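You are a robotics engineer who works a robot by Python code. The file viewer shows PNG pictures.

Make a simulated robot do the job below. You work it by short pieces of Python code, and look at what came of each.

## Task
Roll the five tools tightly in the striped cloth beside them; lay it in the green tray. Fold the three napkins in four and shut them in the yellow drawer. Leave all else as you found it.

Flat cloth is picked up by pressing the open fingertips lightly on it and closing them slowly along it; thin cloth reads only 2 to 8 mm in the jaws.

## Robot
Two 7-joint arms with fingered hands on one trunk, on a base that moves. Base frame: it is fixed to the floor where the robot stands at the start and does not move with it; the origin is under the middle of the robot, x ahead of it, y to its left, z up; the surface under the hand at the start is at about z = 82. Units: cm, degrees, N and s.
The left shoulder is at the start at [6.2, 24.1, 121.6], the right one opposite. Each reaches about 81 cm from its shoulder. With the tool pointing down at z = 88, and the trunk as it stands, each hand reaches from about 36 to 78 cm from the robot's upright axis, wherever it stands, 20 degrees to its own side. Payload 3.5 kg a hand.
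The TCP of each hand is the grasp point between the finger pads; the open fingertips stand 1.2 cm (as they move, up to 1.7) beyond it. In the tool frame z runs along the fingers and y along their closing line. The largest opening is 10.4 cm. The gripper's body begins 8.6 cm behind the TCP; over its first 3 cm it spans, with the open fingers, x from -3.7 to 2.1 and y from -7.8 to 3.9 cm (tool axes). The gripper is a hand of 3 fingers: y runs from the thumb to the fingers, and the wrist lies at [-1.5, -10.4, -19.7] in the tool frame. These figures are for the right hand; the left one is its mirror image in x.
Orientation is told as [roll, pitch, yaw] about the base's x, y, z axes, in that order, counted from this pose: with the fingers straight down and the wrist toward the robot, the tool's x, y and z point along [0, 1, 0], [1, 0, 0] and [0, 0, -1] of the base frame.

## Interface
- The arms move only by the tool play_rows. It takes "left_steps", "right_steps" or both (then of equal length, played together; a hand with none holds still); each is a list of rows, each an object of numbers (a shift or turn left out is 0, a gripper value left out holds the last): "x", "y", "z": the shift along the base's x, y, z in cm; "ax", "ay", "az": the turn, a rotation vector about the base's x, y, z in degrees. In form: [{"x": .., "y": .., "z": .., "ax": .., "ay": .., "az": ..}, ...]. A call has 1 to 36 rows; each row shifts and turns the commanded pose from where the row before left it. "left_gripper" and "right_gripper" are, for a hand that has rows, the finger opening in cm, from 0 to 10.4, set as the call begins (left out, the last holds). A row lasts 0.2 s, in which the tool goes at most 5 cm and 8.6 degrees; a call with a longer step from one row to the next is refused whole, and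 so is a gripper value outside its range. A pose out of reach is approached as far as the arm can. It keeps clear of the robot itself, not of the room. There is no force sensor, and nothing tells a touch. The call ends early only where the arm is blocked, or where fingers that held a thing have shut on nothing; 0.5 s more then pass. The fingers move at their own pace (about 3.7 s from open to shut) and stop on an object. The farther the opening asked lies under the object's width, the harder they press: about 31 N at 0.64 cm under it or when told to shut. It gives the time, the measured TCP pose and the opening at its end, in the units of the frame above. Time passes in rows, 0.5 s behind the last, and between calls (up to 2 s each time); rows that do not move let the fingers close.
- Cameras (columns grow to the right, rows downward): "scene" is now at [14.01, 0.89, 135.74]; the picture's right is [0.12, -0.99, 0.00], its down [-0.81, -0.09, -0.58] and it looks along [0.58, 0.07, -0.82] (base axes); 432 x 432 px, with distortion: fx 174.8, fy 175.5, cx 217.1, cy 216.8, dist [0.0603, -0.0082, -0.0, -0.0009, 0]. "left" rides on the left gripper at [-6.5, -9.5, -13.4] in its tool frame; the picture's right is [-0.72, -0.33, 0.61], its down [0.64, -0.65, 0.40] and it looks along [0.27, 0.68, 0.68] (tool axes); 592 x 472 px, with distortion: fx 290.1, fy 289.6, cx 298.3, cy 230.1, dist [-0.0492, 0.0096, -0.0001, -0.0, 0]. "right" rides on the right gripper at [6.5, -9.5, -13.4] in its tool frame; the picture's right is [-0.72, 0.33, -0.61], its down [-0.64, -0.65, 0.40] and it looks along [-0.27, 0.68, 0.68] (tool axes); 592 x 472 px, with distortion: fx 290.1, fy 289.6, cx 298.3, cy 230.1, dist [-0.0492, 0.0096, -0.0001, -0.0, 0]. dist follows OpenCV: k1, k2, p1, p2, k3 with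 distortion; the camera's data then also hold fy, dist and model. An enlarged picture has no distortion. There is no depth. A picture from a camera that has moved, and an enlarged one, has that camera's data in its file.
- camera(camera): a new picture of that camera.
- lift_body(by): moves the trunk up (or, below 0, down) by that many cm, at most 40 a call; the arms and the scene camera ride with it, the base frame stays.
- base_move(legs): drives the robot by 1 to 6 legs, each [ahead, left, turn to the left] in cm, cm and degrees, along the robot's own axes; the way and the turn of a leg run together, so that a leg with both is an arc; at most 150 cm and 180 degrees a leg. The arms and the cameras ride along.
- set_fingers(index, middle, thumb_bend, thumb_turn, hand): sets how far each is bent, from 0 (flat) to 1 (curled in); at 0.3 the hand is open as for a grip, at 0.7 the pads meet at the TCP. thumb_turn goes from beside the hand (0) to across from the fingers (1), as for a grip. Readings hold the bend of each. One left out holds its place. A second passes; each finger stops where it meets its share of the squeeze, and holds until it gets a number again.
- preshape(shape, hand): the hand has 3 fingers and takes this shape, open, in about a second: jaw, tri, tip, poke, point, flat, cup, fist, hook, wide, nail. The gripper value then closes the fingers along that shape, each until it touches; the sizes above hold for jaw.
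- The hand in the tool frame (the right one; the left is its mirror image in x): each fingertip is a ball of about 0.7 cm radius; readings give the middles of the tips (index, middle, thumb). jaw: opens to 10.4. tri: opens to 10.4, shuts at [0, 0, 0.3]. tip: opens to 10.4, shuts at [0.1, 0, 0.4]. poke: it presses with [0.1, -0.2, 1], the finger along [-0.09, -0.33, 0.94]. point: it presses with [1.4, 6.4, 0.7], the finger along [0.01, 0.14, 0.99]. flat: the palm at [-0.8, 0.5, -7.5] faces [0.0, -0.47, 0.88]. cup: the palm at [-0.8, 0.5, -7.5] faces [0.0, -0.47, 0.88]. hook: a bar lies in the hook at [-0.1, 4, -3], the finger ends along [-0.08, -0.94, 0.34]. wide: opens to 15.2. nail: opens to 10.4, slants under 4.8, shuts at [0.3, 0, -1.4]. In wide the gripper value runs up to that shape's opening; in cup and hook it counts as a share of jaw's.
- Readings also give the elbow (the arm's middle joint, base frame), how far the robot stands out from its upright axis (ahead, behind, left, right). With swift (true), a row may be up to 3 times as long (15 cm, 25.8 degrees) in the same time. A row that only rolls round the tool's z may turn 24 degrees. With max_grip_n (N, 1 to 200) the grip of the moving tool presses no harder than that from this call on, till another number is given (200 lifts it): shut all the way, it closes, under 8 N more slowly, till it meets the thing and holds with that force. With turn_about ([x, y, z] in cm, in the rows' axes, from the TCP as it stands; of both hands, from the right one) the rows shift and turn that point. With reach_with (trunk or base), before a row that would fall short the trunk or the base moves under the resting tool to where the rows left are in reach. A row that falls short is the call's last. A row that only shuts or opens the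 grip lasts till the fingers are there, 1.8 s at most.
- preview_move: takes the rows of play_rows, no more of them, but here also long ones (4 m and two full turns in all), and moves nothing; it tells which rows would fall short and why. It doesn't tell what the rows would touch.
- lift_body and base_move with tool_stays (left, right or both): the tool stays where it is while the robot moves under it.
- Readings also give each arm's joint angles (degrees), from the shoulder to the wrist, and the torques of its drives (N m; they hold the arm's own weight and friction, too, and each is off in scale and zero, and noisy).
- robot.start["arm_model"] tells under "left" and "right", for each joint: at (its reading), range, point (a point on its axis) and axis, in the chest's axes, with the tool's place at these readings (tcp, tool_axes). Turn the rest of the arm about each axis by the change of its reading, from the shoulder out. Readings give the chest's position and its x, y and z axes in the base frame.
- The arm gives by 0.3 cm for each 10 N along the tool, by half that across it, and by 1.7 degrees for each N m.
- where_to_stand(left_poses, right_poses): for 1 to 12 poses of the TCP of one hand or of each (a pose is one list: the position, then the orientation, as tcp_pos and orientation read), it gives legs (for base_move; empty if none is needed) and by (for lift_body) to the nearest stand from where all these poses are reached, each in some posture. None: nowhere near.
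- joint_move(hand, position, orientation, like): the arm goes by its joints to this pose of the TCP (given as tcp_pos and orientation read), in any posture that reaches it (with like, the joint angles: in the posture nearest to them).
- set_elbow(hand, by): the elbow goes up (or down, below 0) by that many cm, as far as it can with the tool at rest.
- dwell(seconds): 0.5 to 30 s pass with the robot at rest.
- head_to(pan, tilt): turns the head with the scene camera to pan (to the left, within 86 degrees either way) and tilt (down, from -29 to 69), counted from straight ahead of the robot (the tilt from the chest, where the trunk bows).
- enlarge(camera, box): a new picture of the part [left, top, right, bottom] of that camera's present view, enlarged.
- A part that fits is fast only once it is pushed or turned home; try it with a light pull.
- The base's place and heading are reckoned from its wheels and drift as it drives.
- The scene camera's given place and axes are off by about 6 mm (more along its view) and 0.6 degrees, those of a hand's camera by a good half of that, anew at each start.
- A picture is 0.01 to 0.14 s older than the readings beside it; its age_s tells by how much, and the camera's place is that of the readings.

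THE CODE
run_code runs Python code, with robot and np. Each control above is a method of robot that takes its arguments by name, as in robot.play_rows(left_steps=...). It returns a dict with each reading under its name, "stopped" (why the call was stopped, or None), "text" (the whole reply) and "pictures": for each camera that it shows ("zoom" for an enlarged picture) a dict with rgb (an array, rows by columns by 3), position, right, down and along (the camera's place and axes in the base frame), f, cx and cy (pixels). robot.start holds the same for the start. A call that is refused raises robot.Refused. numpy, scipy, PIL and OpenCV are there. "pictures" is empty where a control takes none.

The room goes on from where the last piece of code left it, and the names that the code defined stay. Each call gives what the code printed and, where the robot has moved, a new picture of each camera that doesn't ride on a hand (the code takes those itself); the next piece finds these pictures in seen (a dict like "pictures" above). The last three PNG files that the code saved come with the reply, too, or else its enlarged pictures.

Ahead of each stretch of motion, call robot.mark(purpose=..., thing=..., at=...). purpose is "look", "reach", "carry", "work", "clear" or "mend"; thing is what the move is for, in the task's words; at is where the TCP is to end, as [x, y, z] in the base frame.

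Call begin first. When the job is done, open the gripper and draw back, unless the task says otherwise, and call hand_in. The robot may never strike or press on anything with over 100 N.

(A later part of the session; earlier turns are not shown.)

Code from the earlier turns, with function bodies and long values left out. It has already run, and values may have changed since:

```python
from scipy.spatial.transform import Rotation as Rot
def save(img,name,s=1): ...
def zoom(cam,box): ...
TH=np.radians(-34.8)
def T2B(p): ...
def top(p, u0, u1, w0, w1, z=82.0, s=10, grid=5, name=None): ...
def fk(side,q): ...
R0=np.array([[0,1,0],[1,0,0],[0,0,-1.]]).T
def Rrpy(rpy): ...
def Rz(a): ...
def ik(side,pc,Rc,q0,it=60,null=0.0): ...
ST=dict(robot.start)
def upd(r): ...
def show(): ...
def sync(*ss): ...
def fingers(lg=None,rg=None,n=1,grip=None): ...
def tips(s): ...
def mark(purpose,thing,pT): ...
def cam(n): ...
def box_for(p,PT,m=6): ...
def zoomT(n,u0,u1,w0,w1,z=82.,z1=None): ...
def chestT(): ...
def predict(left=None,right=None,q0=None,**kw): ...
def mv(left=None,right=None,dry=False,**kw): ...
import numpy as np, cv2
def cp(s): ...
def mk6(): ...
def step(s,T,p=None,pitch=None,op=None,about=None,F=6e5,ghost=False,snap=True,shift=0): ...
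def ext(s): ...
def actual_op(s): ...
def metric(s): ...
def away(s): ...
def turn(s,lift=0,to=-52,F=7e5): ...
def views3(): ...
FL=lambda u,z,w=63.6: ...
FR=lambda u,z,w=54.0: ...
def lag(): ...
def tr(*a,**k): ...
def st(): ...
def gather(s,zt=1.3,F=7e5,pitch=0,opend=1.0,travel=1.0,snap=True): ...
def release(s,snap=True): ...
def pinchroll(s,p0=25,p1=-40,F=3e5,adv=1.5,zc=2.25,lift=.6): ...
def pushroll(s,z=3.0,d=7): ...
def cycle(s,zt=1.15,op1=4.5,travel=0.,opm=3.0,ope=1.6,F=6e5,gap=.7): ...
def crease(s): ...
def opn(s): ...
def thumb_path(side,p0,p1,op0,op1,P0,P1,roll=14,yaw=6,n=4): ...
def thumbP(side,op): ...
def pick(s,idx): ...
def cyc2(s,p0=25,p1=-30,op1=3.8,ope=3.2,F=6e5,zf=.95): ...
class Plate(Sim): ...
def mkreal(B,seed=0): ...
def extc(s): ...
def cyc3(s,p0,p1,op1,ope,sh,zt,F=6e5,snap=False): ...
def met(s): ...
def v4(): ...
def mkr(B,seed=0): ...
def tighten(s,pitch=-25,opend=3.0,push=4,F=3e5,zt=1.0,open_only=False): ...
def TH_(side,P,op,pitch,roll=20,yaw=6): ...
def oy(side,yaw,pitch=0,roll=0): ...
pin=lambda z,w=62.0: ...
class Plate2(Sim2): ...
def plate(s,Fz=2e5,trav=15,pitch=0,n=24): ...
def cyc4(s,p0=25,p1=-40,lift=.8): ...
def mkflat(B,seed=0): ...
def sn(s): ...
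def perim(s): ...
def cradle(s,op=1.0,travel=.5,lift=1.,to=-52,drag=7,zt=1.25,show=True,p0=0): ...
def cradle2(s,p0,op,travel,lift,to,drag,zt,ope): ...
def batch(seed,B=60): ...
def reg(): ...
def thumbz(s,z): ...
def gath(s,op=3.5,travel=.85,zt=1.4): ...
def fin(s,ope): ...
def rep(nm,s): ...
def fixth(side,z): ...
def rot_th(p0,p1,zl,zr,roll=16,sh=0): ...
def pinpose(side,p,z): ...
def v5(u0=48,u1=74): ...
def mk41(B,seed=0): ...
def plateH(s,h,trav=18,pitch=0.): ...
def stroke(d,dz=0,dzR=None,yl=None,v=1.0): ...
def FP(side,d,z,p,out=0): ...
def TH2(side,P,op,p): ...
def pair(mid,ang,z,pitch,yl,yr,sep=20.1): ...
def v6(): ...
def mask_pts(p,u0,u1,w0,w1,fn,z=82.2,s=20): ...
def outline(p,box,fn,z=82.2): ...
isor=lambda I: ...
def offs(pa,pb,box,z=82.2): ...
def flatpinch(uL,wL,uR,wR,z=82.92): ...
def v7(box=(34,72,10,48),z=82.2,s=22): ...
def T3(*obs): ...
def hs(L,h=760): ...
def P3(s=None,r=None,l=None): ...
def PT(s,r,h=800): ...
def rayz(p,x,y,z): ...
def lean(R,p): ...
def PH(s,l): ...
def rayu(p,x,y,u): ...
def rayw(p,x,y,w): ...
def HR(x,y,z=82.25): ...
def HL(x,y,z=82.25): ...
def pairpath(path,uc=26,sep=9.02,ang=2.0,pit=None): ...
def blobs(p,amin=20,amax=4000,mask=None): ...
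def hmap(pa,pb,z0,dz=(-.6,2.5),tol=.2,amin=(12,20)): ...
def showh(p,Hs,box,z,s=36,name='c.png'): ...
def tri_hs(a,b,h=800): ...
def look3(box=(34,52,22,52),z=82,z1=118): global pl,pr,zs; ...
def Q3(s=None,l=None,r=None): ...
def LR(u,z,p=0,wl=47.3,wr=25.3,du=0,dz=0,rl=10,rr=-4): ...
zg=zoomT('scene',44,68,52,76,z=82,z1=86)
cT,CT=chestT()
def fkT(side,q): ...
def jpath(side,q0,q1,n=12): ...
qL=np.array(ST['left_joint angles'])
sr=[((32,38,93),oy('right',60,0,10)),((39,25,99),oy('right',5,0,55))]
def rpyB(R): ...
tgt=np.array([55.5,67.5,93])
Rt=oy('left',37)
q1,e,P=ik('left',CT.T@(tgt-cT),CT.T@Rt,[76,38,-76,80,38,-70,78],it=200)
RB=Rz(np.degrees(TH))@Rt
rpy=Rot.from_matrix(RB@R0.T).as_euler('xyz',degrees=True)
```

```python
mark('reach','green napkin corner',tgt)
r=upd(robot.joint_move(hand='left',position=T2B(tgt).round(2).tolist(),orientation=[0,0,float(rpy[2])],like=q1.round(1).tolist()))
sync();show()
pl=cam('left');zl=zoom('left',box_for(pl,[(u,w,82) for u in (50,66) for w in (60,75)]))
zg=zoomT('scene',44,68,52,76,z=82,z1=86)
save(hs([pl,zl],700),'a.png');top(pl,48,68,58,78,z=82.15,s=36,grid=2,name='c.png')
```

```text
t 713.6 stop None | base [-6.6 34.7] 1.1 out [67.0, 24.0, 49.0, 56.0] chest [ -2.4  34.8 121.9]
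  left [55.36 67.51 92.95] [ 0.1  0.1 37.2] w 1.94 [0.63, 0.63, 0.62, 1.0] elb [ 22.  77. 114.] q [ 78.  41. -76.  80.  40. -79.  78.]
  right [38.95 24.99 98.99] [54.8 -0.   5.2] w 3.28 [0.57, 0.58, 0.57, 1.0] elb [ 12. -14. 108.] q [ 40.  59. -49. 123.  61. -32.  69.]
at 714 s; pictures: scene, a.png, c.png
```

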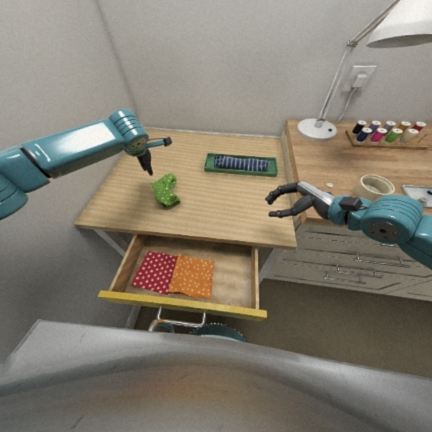

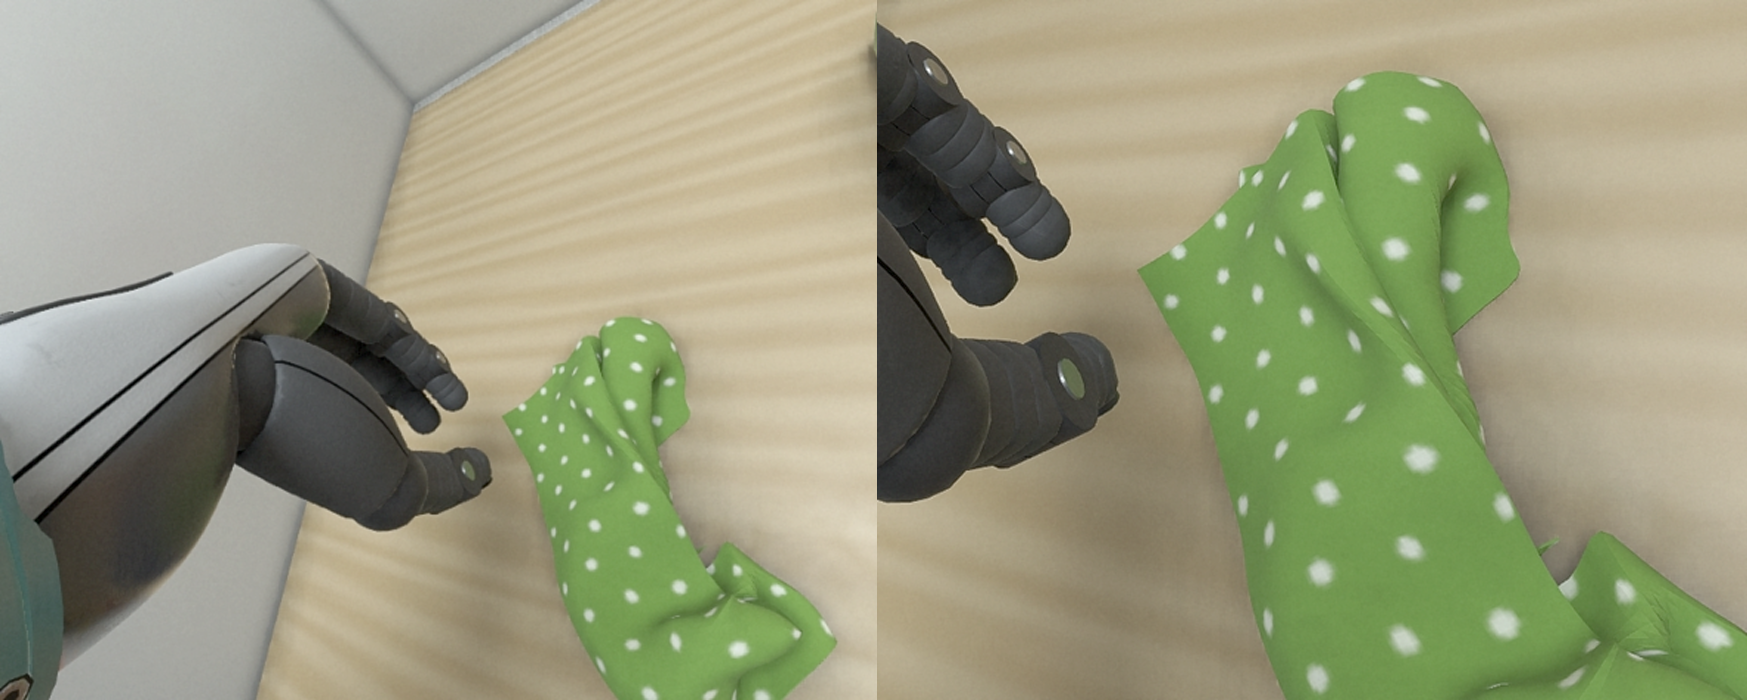

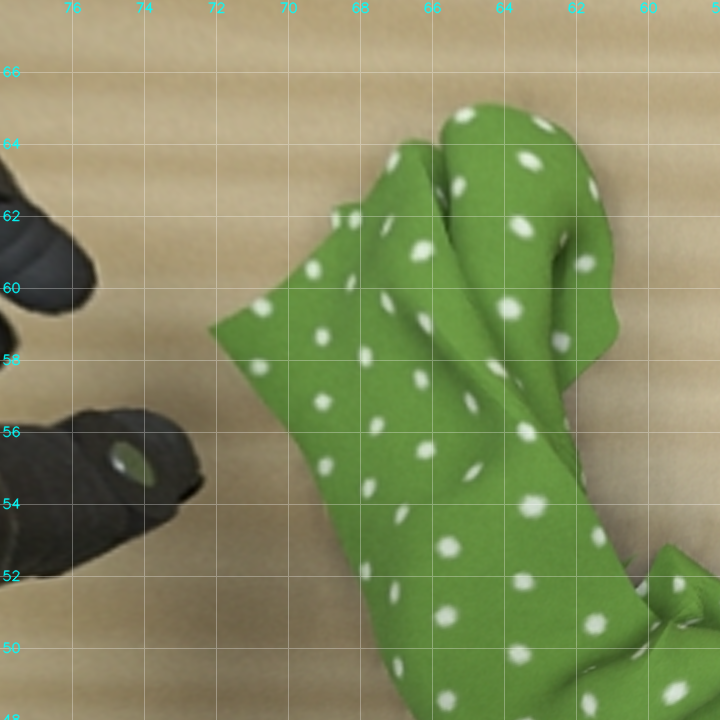

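```python
RG=oy('left',35,-.3,1)
mark('reach','green napkin corner',(57.4,69.1,82.85))
mv(left=[((57.4,69.1,87),RG),((57.4,69.1,84.3),RG)],lg=2.8,v=2.5,quiet=True)
mv(left=[((57.4,69.1,82.85),RG)],v=.8);print(tips('left').round(2))
zl0=zoom('left',[230,200,430,400])
fingers(lg=0,n=8,grip=7);show()
zl=zoom('left',[230,200,430,400]);zg=zoomT('scene',52,64,63,75,z=82,z1=86)
save(hs([zl0,zl],700),'a.png');save(hs([zg],700),'b.png')
```

```text
t 716.9 stop None | base [-6.6 34.7] 1.1 out [70.0, 24.0, 46.0, 56.0] chest [ -2.5  34.7 121.9]
  left [57.62 69.08 83.28] [-1.1 -0.6 34.9] w 2.86 [0.59, 0.59, 0.59, 1.0] elb [ 23.  74. 110.] q [ 69.  35. -77.  62.  34. -62.  75.]
  right [38.89 24.95 99.01] [54.8 -0.   5.2] w 3.28 [0.57, 0.58, 0.57, 1.0] elb [ 12. -14. 108.] q [ 40.  59. -49. 123.  61. -32.  69.]
[[59.67 69.72 82.89]
 [58.75 71.17 82.91]
 [55.82 67.8  83.02]]
t 720.1 stop None | base [-6.6 34.7] 1.1 out [69.0, 24.0, 46.0, 56.0] chest [ -2.5  34.8 121.9]
  left [57.65 69.06 83.33] [-1.1 -0.5 34.9] w 0.0 [0.7, 0.71, 0.7, 1.0] elb [ 23.  74. 110.] q [ 69.  35. -77.  63.  34. -62.  75.]
  right [38.9  24.96 99.  ] [54.8 -0.   5.2] w 3.28 [0.57, 0.58, 0.57, 1.0] elb [ 12. -14. 108.] q [ 40.  59. -49. 123.  61. -32.  69.]
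at 720 s; pictures: scene, a.png, b.png
```

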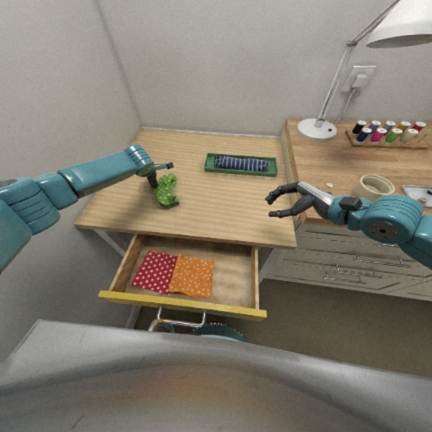

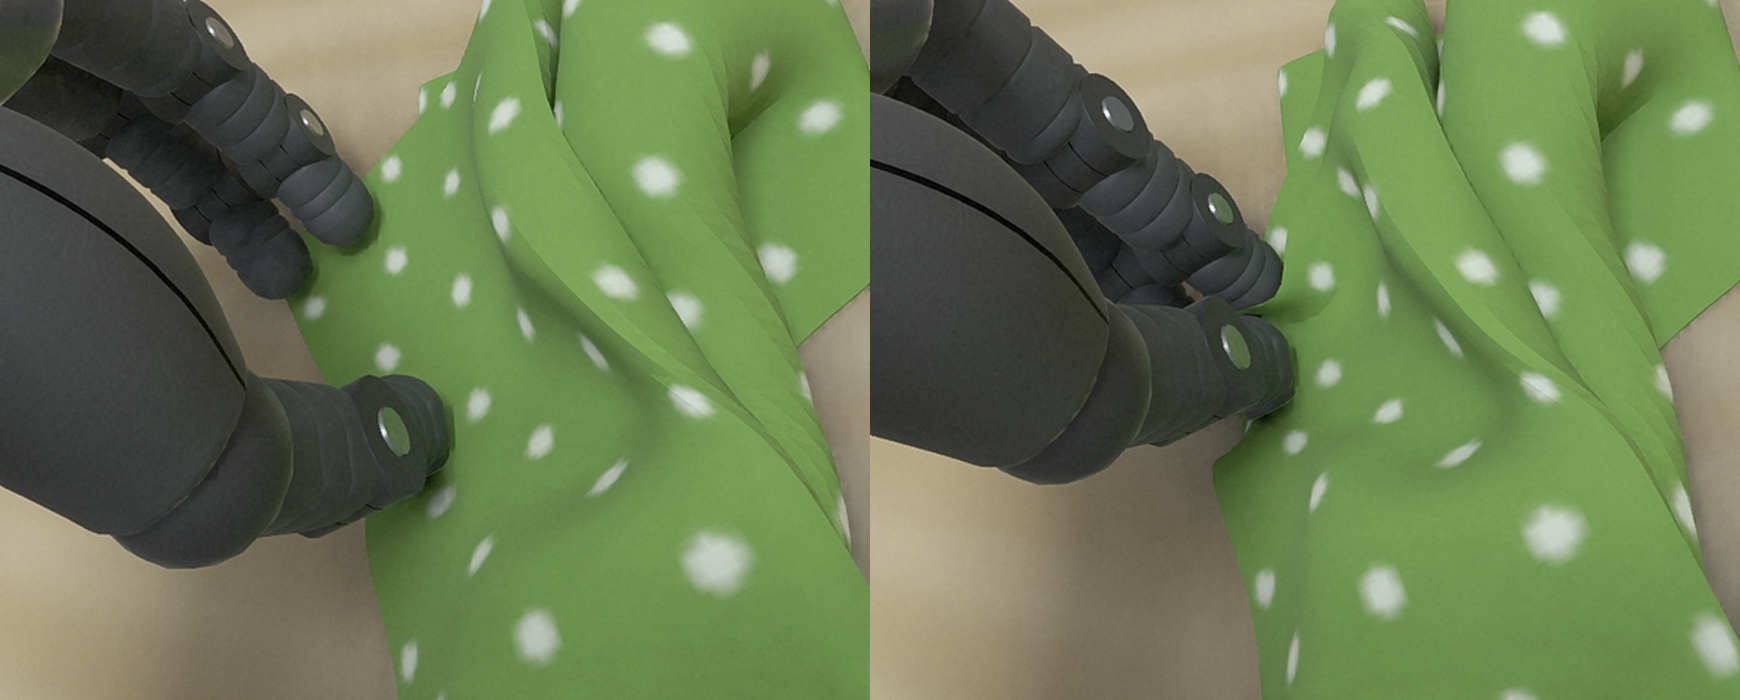

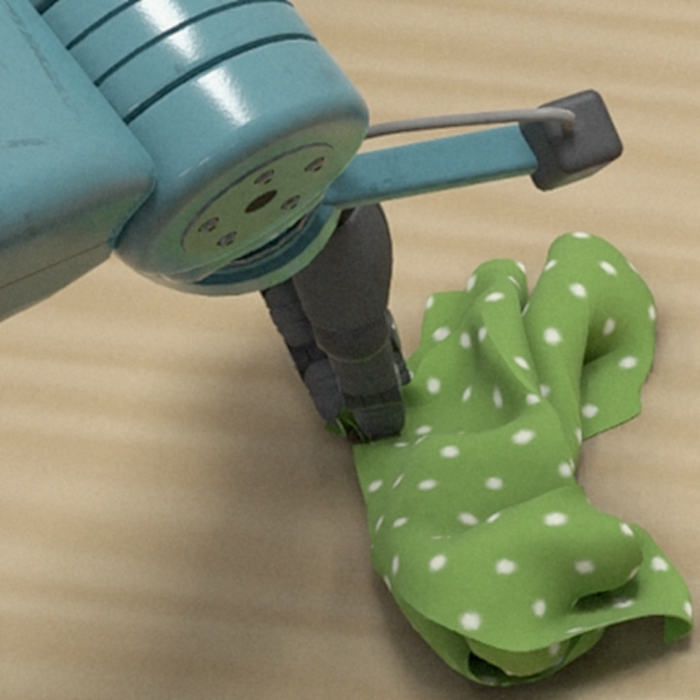

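```python
mark('carry','green napkin',(42,41,118))
mv(left=[((57,68,90),RG)],v=1.5,grip=10)
zl=zoom('left',[200,180,460,440]);zg=zoomT('scene',46,66,55,75,z=82,z1=92)
save(hs([zg,zl],700),'a.png')
```

```text
t 721.8 stop None | base [-6.6 34.7] 1.1 out [69.0, 24.0, 48.0, 56.0] chest [ -2.4  34.8 121.9]
  left [57.16 67.99 90.08] [-1.  -0.5 34.9] w 0.0 [0.71, 0.72, 0.7, 1.0] elb [ 22.  76. 113.] q [ 74.  39. -76.  74.  38. -72.  75.]
  right [38.95 24.98 98.98] [54.8 -0.   5.2] w 3.28 [0.57, 0.58, 0.57, 1.0] elb [ 12. -14. 108.] q [ 40.  59. -49. 123.  61. -32.  69.]
at 722 s; pictures: scene, a.png
```

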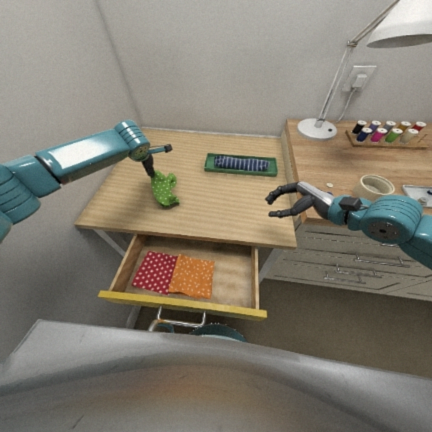

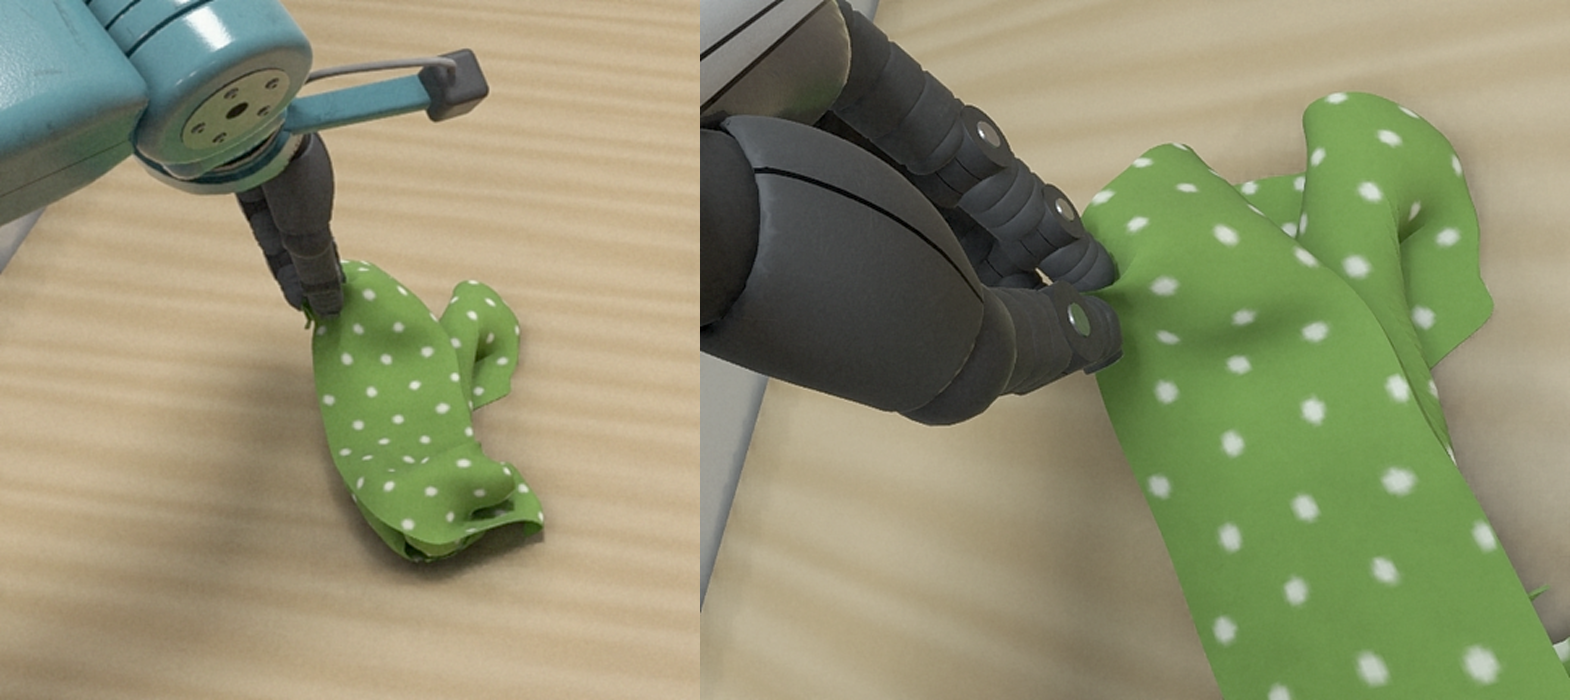

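```python
sl=[((55,63,104),oy('left',25,0,5)),((49,52,116),oy('left',10,0,15)),((42,39,119.5),oy('left',0,0,22))]
r=mv(left=sl,dry=True)
mv(left=sl,v=2.8,hold=4)
look3(box=(32,52,26,50),z=82,z1=121)
```

```text
left q [ 97.  28. -59. 111.  67. -93.  82.] elb end [ 27.  72. 123.] max w 78.2 min z 112.7 err 0.0
14 rows: every row is in reach
left fingertips at the last pose, as now bent (base frame): [[56.7, 7.2, 119.4], [57.3, 8.7, 118.8], [55.9, 8.4, 119.2]]
t 726.4 stop None | base [-6.6 34.7] 1.1 out [53.0, 24.0, 43.0, 56.0] chest [ -2.4  34.8 122. ]
  left [ 42.11  38.95 119.6 ] [-22.4   0.   -0.2] w 0.0 [0.71, 0.72, 0.7, 1.0] elb [ 27.  72. 123.] q [ 96.  28. -59. 111.  67. -92.  82.]
  right [38.95 24.98 98.98] [54.8 -0.   5.2] w 3.28 [0.57, 0.58, 0.57, 1.0] elb [ 12. -14. 108.] q [ 40.  59. -49. 123.  61. -32.  69.]
at 727 s; pictures: scene, a.png, b.png
```

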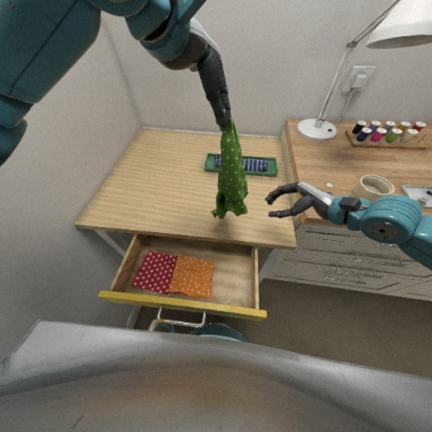

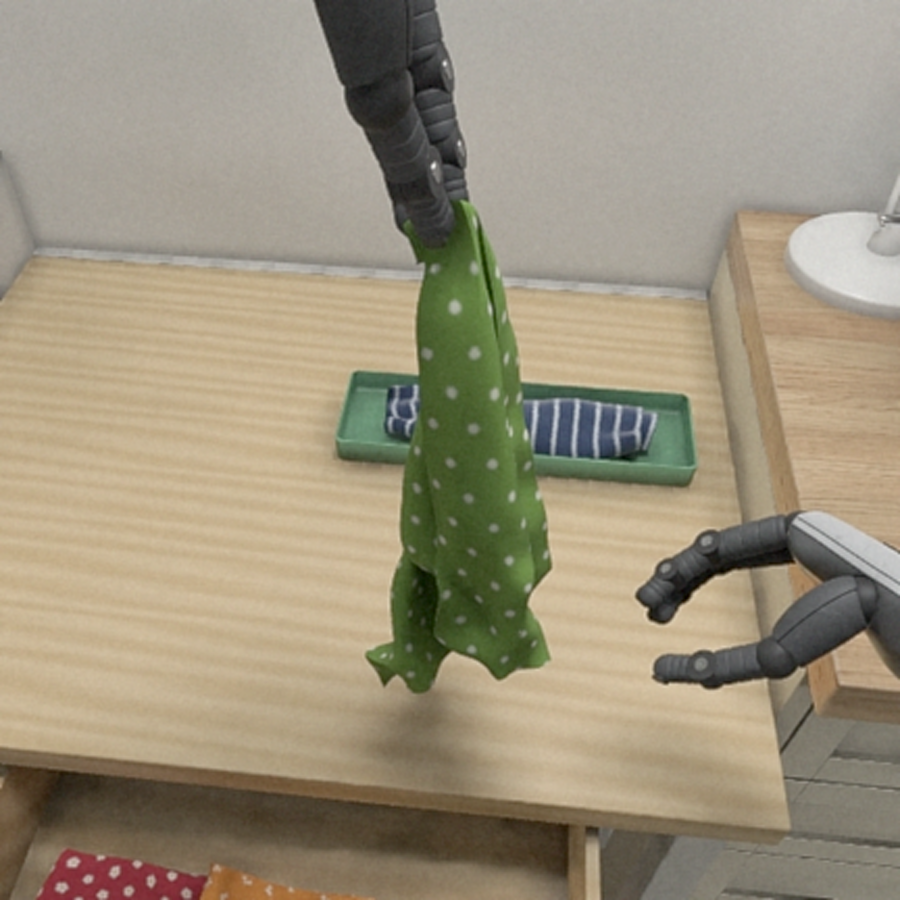

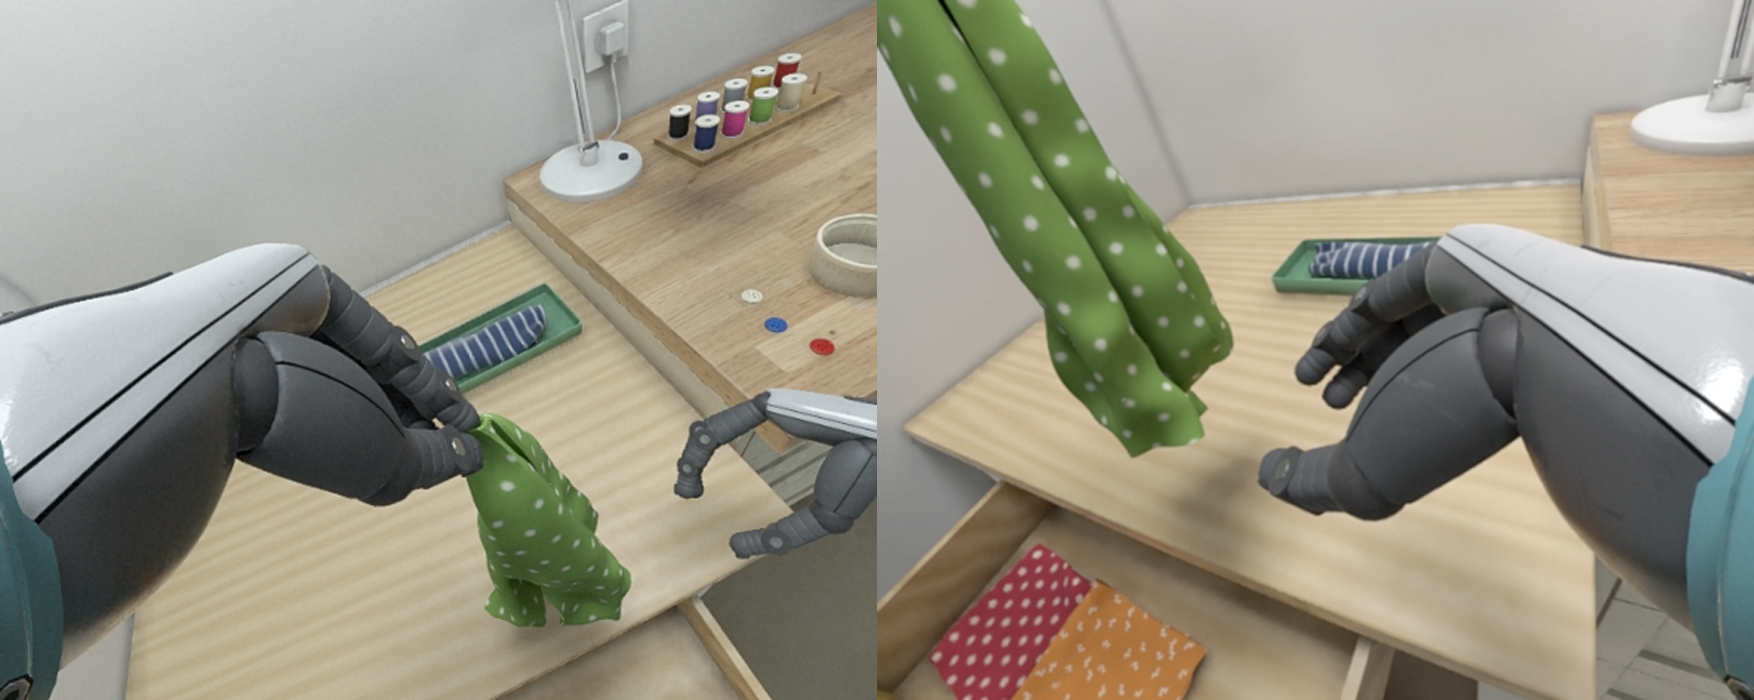

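```python
zs=zoom('scene',[200,165,260,225]);zr=zoom('right',[90,140,270,320]);zl=zoom('left',[300,300,450,440])
save(hs([zs,zr],800),'a.png');save(hs([zl],800),'b.png')
def Z3(s=None,r=None,l=None):
    o=[]
    if s:o.append((zs,s[0]*432/800,s[1]*432/800))
    if r:o.append((zr,(r[0]-800)*476/800,r[1]*476/800))
    if l:o.append((zl,l[0]*476/800,l[1]*476/800))
    return T3(*o)
```

```text
at 729 s; pictures: a.png, b.png
```

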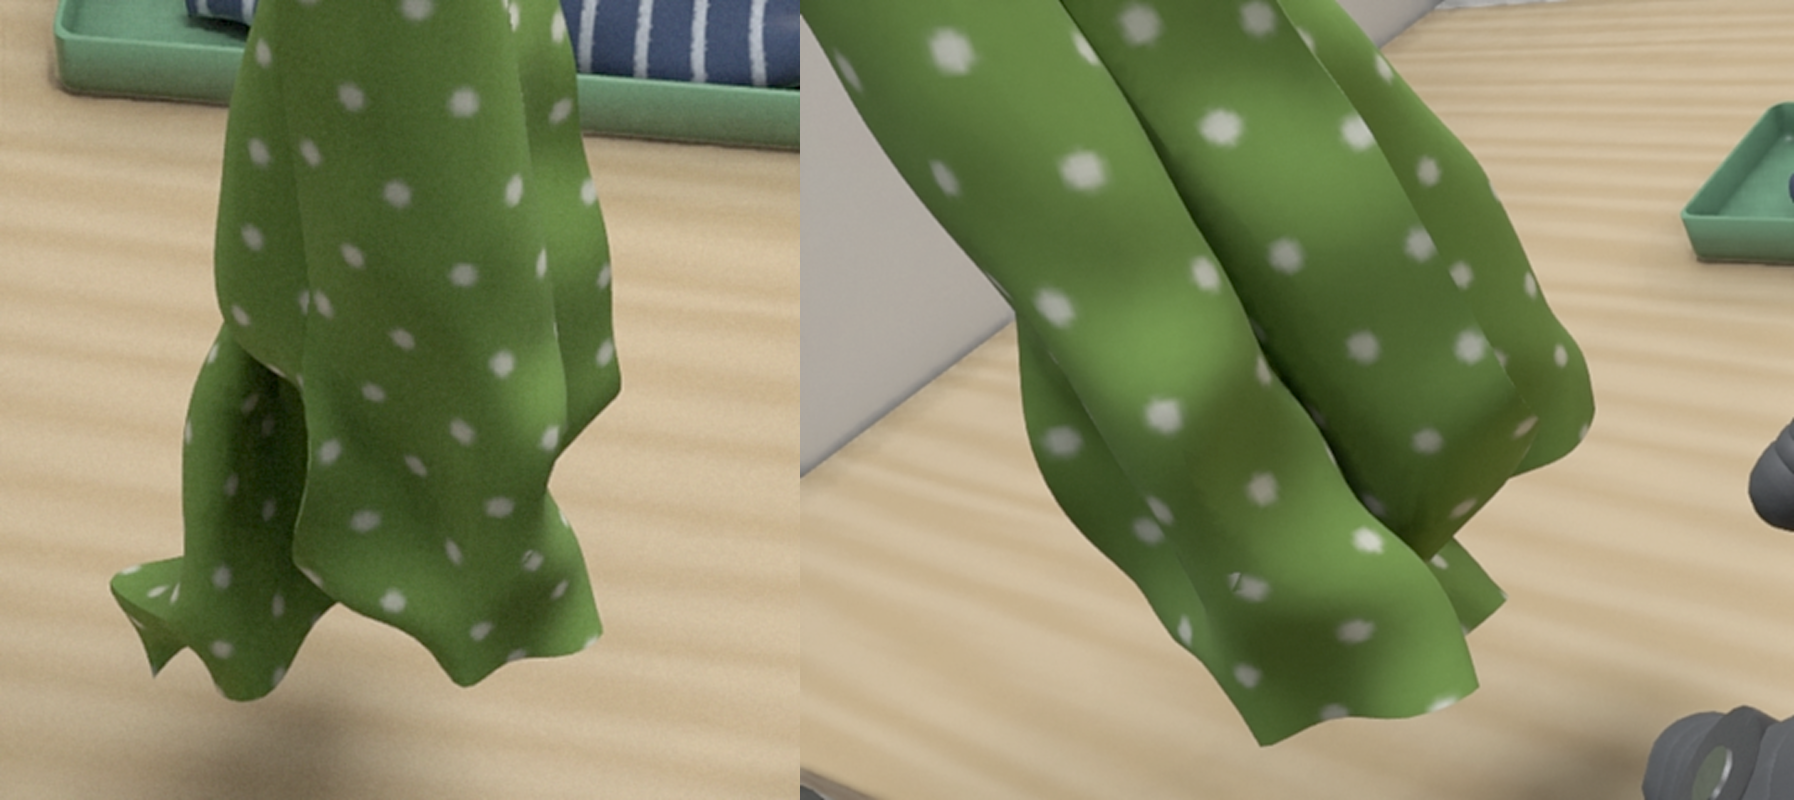

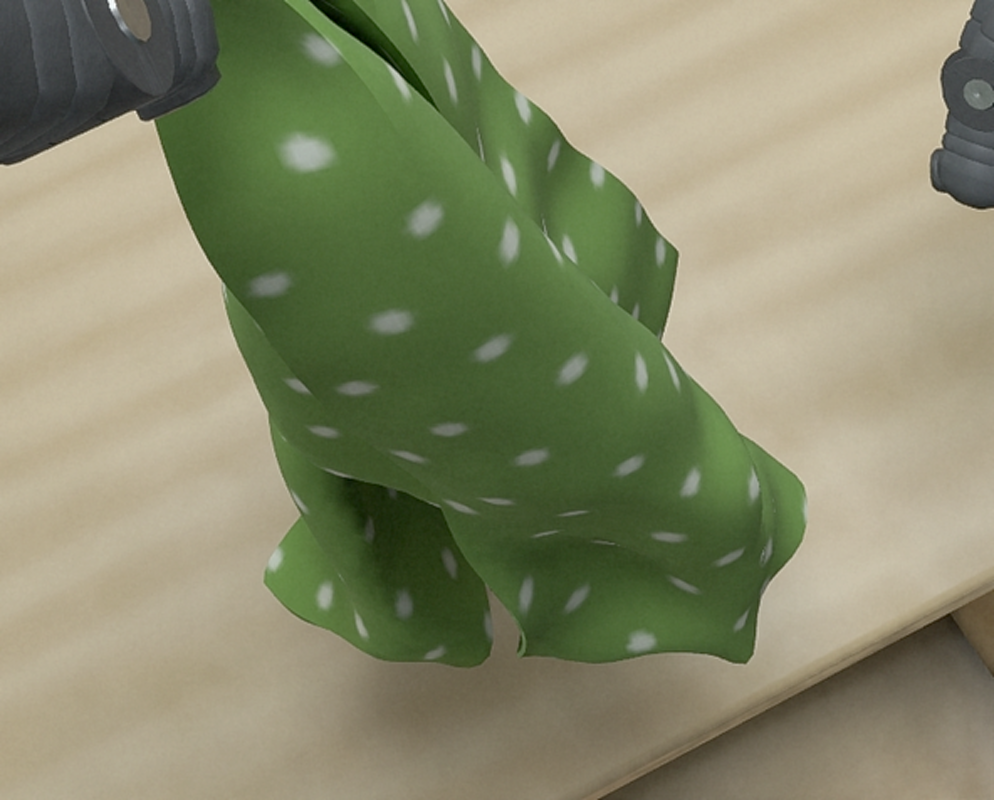

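```python
G=np.array([42.1,39,119.3])
for nm,s,r,l in [('frontR',(603,632),(1478,686),(805,510)),('frontM',(465,686),(1264,745),(750,663)),('frontL',(296,560),None,(522,655)),('back',(621,385),(1530,400),(678,252)),('leftTip',(155,678),None,None),('leftUp',(111,583),None,(265,578)),('leftLow',(245,700),None,(478,665)),('hem',(225,320),None,(285,440)),
  ('d1',(481,630),(1246,675),(741,620)),('d2',(559,590),(1355,631),(768,548)),('d3',(498,507),(1263,489),(730,557)),('d4',(502,363),(1163,416),(692,482))]:
    if sum(x is not None for x in (s,r,l))>1:
        p,res=Z3(s,r,l);print(nm,p,res,np.linalg.norm(p-G).round(1))
print(Z3((155,678),(1505,598)));print(Z3((111,583),(1505,598)))
```

```text
frontR [38.  32.  96.1] [0.15 0.53 0.45] 24.6
frontM [36.  34.8 96.5] [0.16 0.28 0.13] 24.0
frontL [37.3 38.6 98.1] [0.04 0.04] 21.7
back [42.2 32.1 99.3] [0.15 0.32 0.18] 21.2
leftUp [42.  43.5 90.6] [0.04 0.04] 29.1
leftLow [38.4 39.7 91.3] [0. 0.] 28.3
hem [ 41.9  40.8 100.2] [0.18 0.18] 19.2
d1 [36.4 34.6 97.9] [0.18 0.27 0.1 ] 22.6
d2 [37.5 33.2 98. ] [0.19 0.45 0.45] 22.5
d3 [ 37.7  34.4 100.4] [0.28 0.94 0.71] 19.9
d4 [ 38.1  34.7 102.9] [0.57 0.35 0.35] 17.4
(array([45.7, 43. , 84.7]), array([1.86, 1.86]))
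(array([48. , 44.8, 83.7]), array([0.55, 0.55]))
at 729 s; pictures: none, as the robot has not moved
```

```python
z1=zoom('scene',[205,110,265,170]);z2=zoom('right',[0,0,240,240]);z3=zoom('left',[300,265,410,365]);z4=zoom('right',[180,190,260,270])
save(hs([z1,z2],800),'a.png');save(hs([z3,z4],700),'b.png')
```

```text
at 730 s; pictures: a.png, b.png
```

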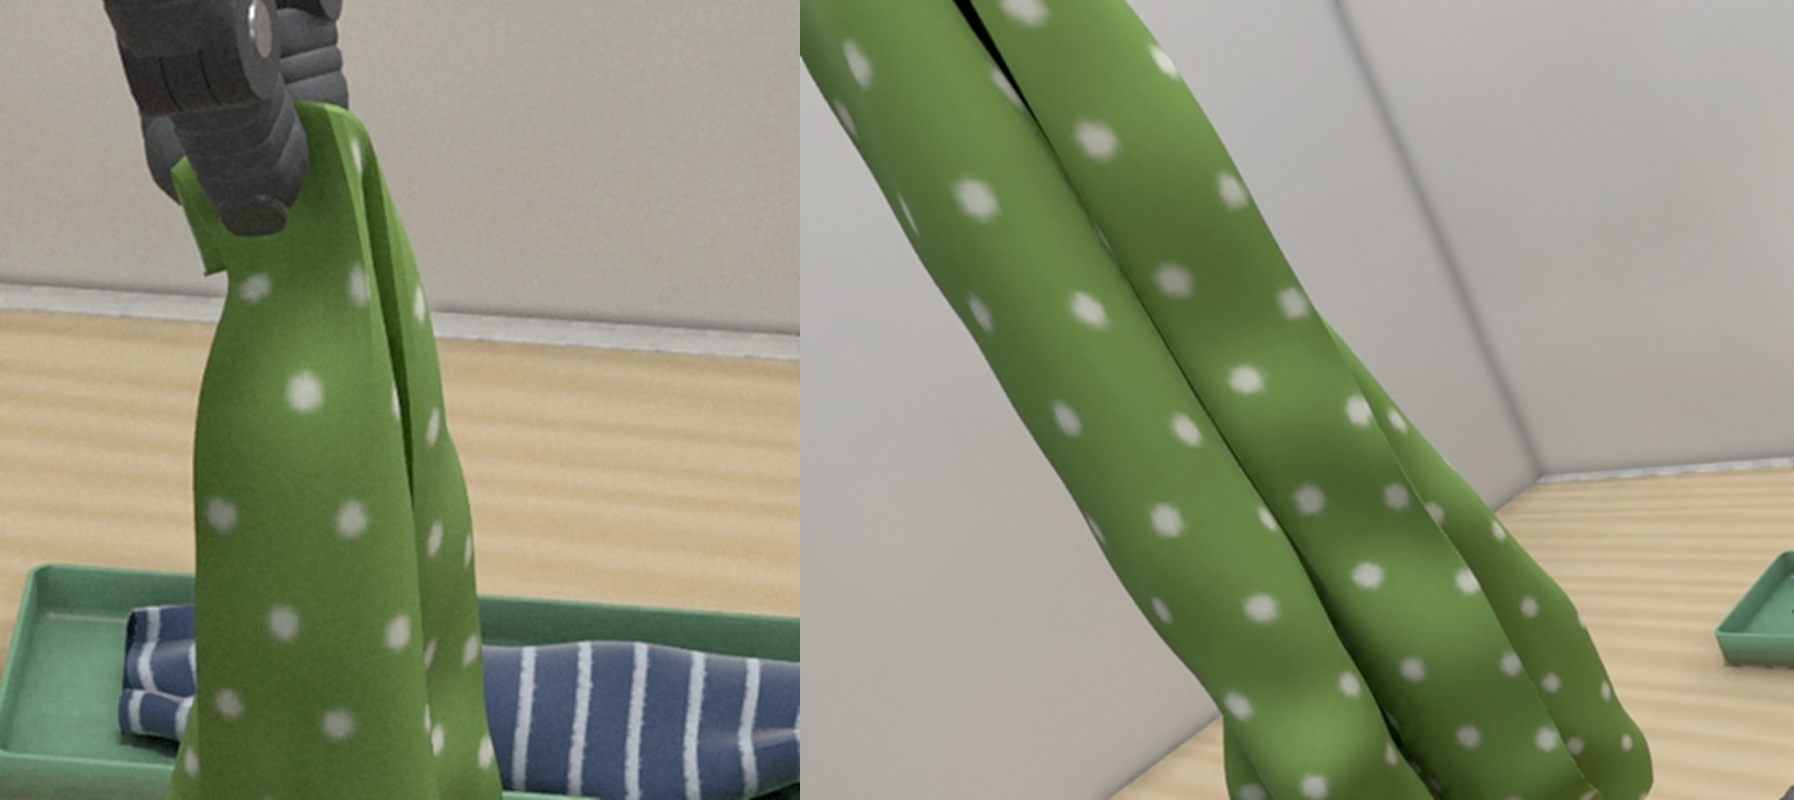

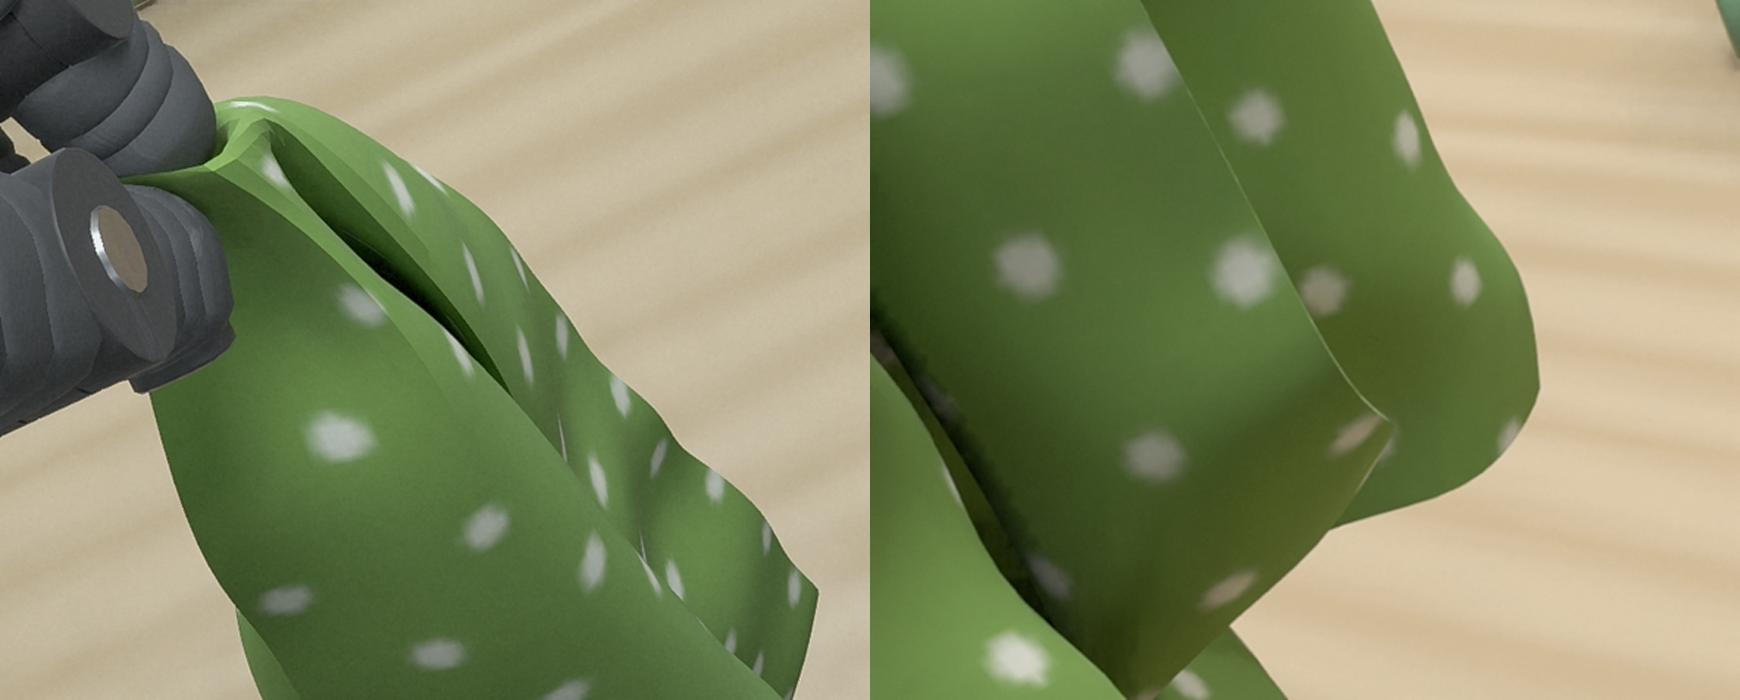

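```python
for pos,yaw,pit,roll in [((42,39,115),60,0,22),((42,39,115),75,0,22),((42,39,115),90,0,22),((42,39,115),90,0,40),((42,39,115),90,15,30),((42,42,114),-130,0,-22),((38,42,114),-130,-20,-22),((38,42,114),-130,0,-40)]:
    mid=(np.array(pos)+[42,39,119.5])/2
    o=predict(left=[(mid,oy('left',yaw/2,pit/2,(roll+22)/2)),(pos,oy('left',yaw,pit,roll))]);q,E=o['left']
    print(pos,yaw,pit,roll,'q',q.round(),'elb',E[-1,:3].round(),'maxw',E[:,1].max().round(),'err',E[:,3].max().round(1))
for pos,yaw,roll in [((40,33,95),-90,70),((40,33,95),-75,70),((40,33,95),-105,70),((40,33,95),-90,50),((40,33,95),-120,50)]:
    o=predict(right=[(pos,oy('right',yaw,0,roll))]);q,E=o['right']
    print(pos,yaw,roll,'q',q.round(),'elb',E[-1,:3].round(),'err',E[:,3].max().round(1))
```

```text
(42, 39, 115) 60 0 22 q [ 114.   11.  -87.  104.   71. -115.  151.] elb [ 28.  62. 131.] maxw 72.0 err 0.0
(42, 39, 115) 75 0 22 q [ 121.    4.  -95.   95.   82. -115.  164.] elb [ 27.  59. 134.] maxw 72.0 err 0.0
(42, 39, 115) 90 0 22 q [ 126.   -2. -103.   84.   94. -114.  172.] elb [ 26.  55. 136.] maxw 72.0 err 0.5
(42, 39, 115) 90 0 40 q [ 122.   -1. -100.   98.   80. -115.  172.] elb [ 27.  56. 134.] maxw 72.0 err 7.3
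(42, 39, 115) 90 15 30 q [ 113.    8.  -85.   98.   80. -115.  172.] elb [ 28.  61. 131.] maxw 72.0 err 5.3
(42, 42, 114) -130 0 -22 q [ 86.  26. -50.  85. 107. -94. -76.] elb [ 27.  70. 118.] maxw 73.0 err 0.0
(38, 42, 114) -130 -20 -22 q [ 75.  30. -43.  90. 120. -89. -74.] elb [ 25.  73. 114.] maxw 76.0 err 0.0
(38, 42, 114) -130 0 -40 q [ 77.  40. -48. 111. 107. -74. -78.] elb [ 22.  77. 115.] maxw 77.0 err 0.0
(40, 33, 95) -90 70 q [  8. -21. -47.  92. -87. -89. 149.] elb [ 2. 24. 94.] err 0.0
(40, 33, 95) -75 70 q [  2. -13. -46. 106. -79. -75. 140.] elb [-1. 19. 93.] err 0.0
(40, 33, 95) -105 70 q [  23.  -23.  -52.   76.  -79. -113.  159.] elb [ 9. 25. 96.] err 0.2
(40, 33, 95) -90 50 q [  25.  -16.  -53.   96.  -61. -115.  133.] elb [10. 22. 95.] err 0.0
(40, 33, 95) -120 50 q [  33.  -23.  -36.   66.  -74. -115.  151.] elb [14. 24. 98.] err 10.4
at 730 s; pictures: none, as the robot has not moved
```

```python
for yaw,pit,roll in [(-150,0,-22),(-150,-15,-22),(-165,-15,-22),(-150,0,-10)]:
    o=predict(left=[((41,38.5,117.5),oy('left',yaw/2,pit/2,(roll+22)/2)),((40,38,115.5),oy('left',yaw,pit,roll))]);q,E=o['left']
    print(yaw,pit,roll,'q',q.round(),'elb',E[-1,:3].round(),'maxw',E[:,1].max().round(),'err',E[:,3].max().round(1))
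sl=[((41,38.5,117.5),oy('left',-75,-5,0)),((40,38,115.5),oy('left',-150,-10,-20))]
r=mv(left=sl,dry=True)
```

```text
-150 0 -22 q [  89.   14.  -50.   74.  111. -105.  -89.] elb [ 29.  65. 120.] maxw 72.0 err 0.0
-150 -15 -22 q [  86.   12.  -46.   64.  119. -107.  -91.] elb [ 29.  64. 118.] maxw 73.0 err 0.0
-165 -15 -22 q [  97.    7.  -65.   45.  133. -115. -111.] elb [ 29.  61. 123.] maxw 73.0 err 0.3
-150 0 -10 q [  94.    7.  -53.   62.  110. -114.  -86.] elb [ 29.  61. 122.] maxw 72.0 err 0.0
left q [  88.   12.  -48.   65.  116. -108.  -90.] elb end [ 29.  64. 119.] max w 72.8 min z 118.5 err 0.0
24 rows: every row is in reach
left fingertips at the last pose, as now bent (base frame): [[54.3, 8.6, 115.1], [54.6, 7.0, 115.5], [55.6, 8.0, 115.1]]
at 730 s; pictures: scene
```

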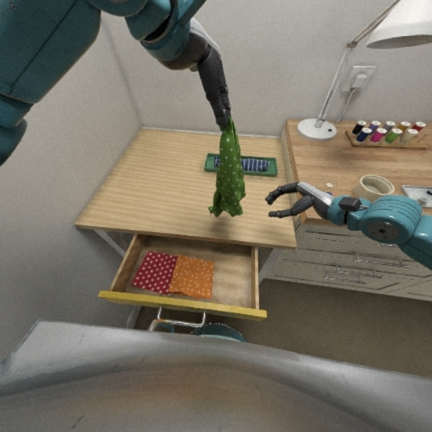

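```python
mark('work','green napkin',(40,38,115.5))
mv(left=[((41,38.5,118),oy('left',-80,-5,0))],hold=2)
def look4(sb=(195,160,265,230),rb=(70,120,290,340),lb=(280,270,460,460)):
    global zs,zr,zl
    zs=zoom('scene',list(sb));zr=zoom('right',list(rb));zl=zoom('left',list(lb))
    save(hs([zs,zr],800),'a.png');save(hs([zl],800),'b.png')
look4()
```

```text
t 733.1 stop None | base [-6.6 34.7] 1.1 out [53.0, 24.0, 42.0, 56.0] chest [ -2.4  34.8 121.9]
  left [ 41.18  38.52 118.12] [  0.1  -5.1 -80.3] w 0.0 [0.71, 0.71, 0.7, 1.0] elb [ 27.  70. 121.] q [ 92.  24. -53.  91.  97. -84. -15.]
  right [38.95 24.99 98.98] [54.8 -0.   5.2] w 3.28 [0.57, 0.58, 0.57, 1.0] elb [ 12. -14. 108.] q [ 40.  59. -49. 123.  61. -32.  69.]
at 733 s; pictures: scene, a.png, b.png
```

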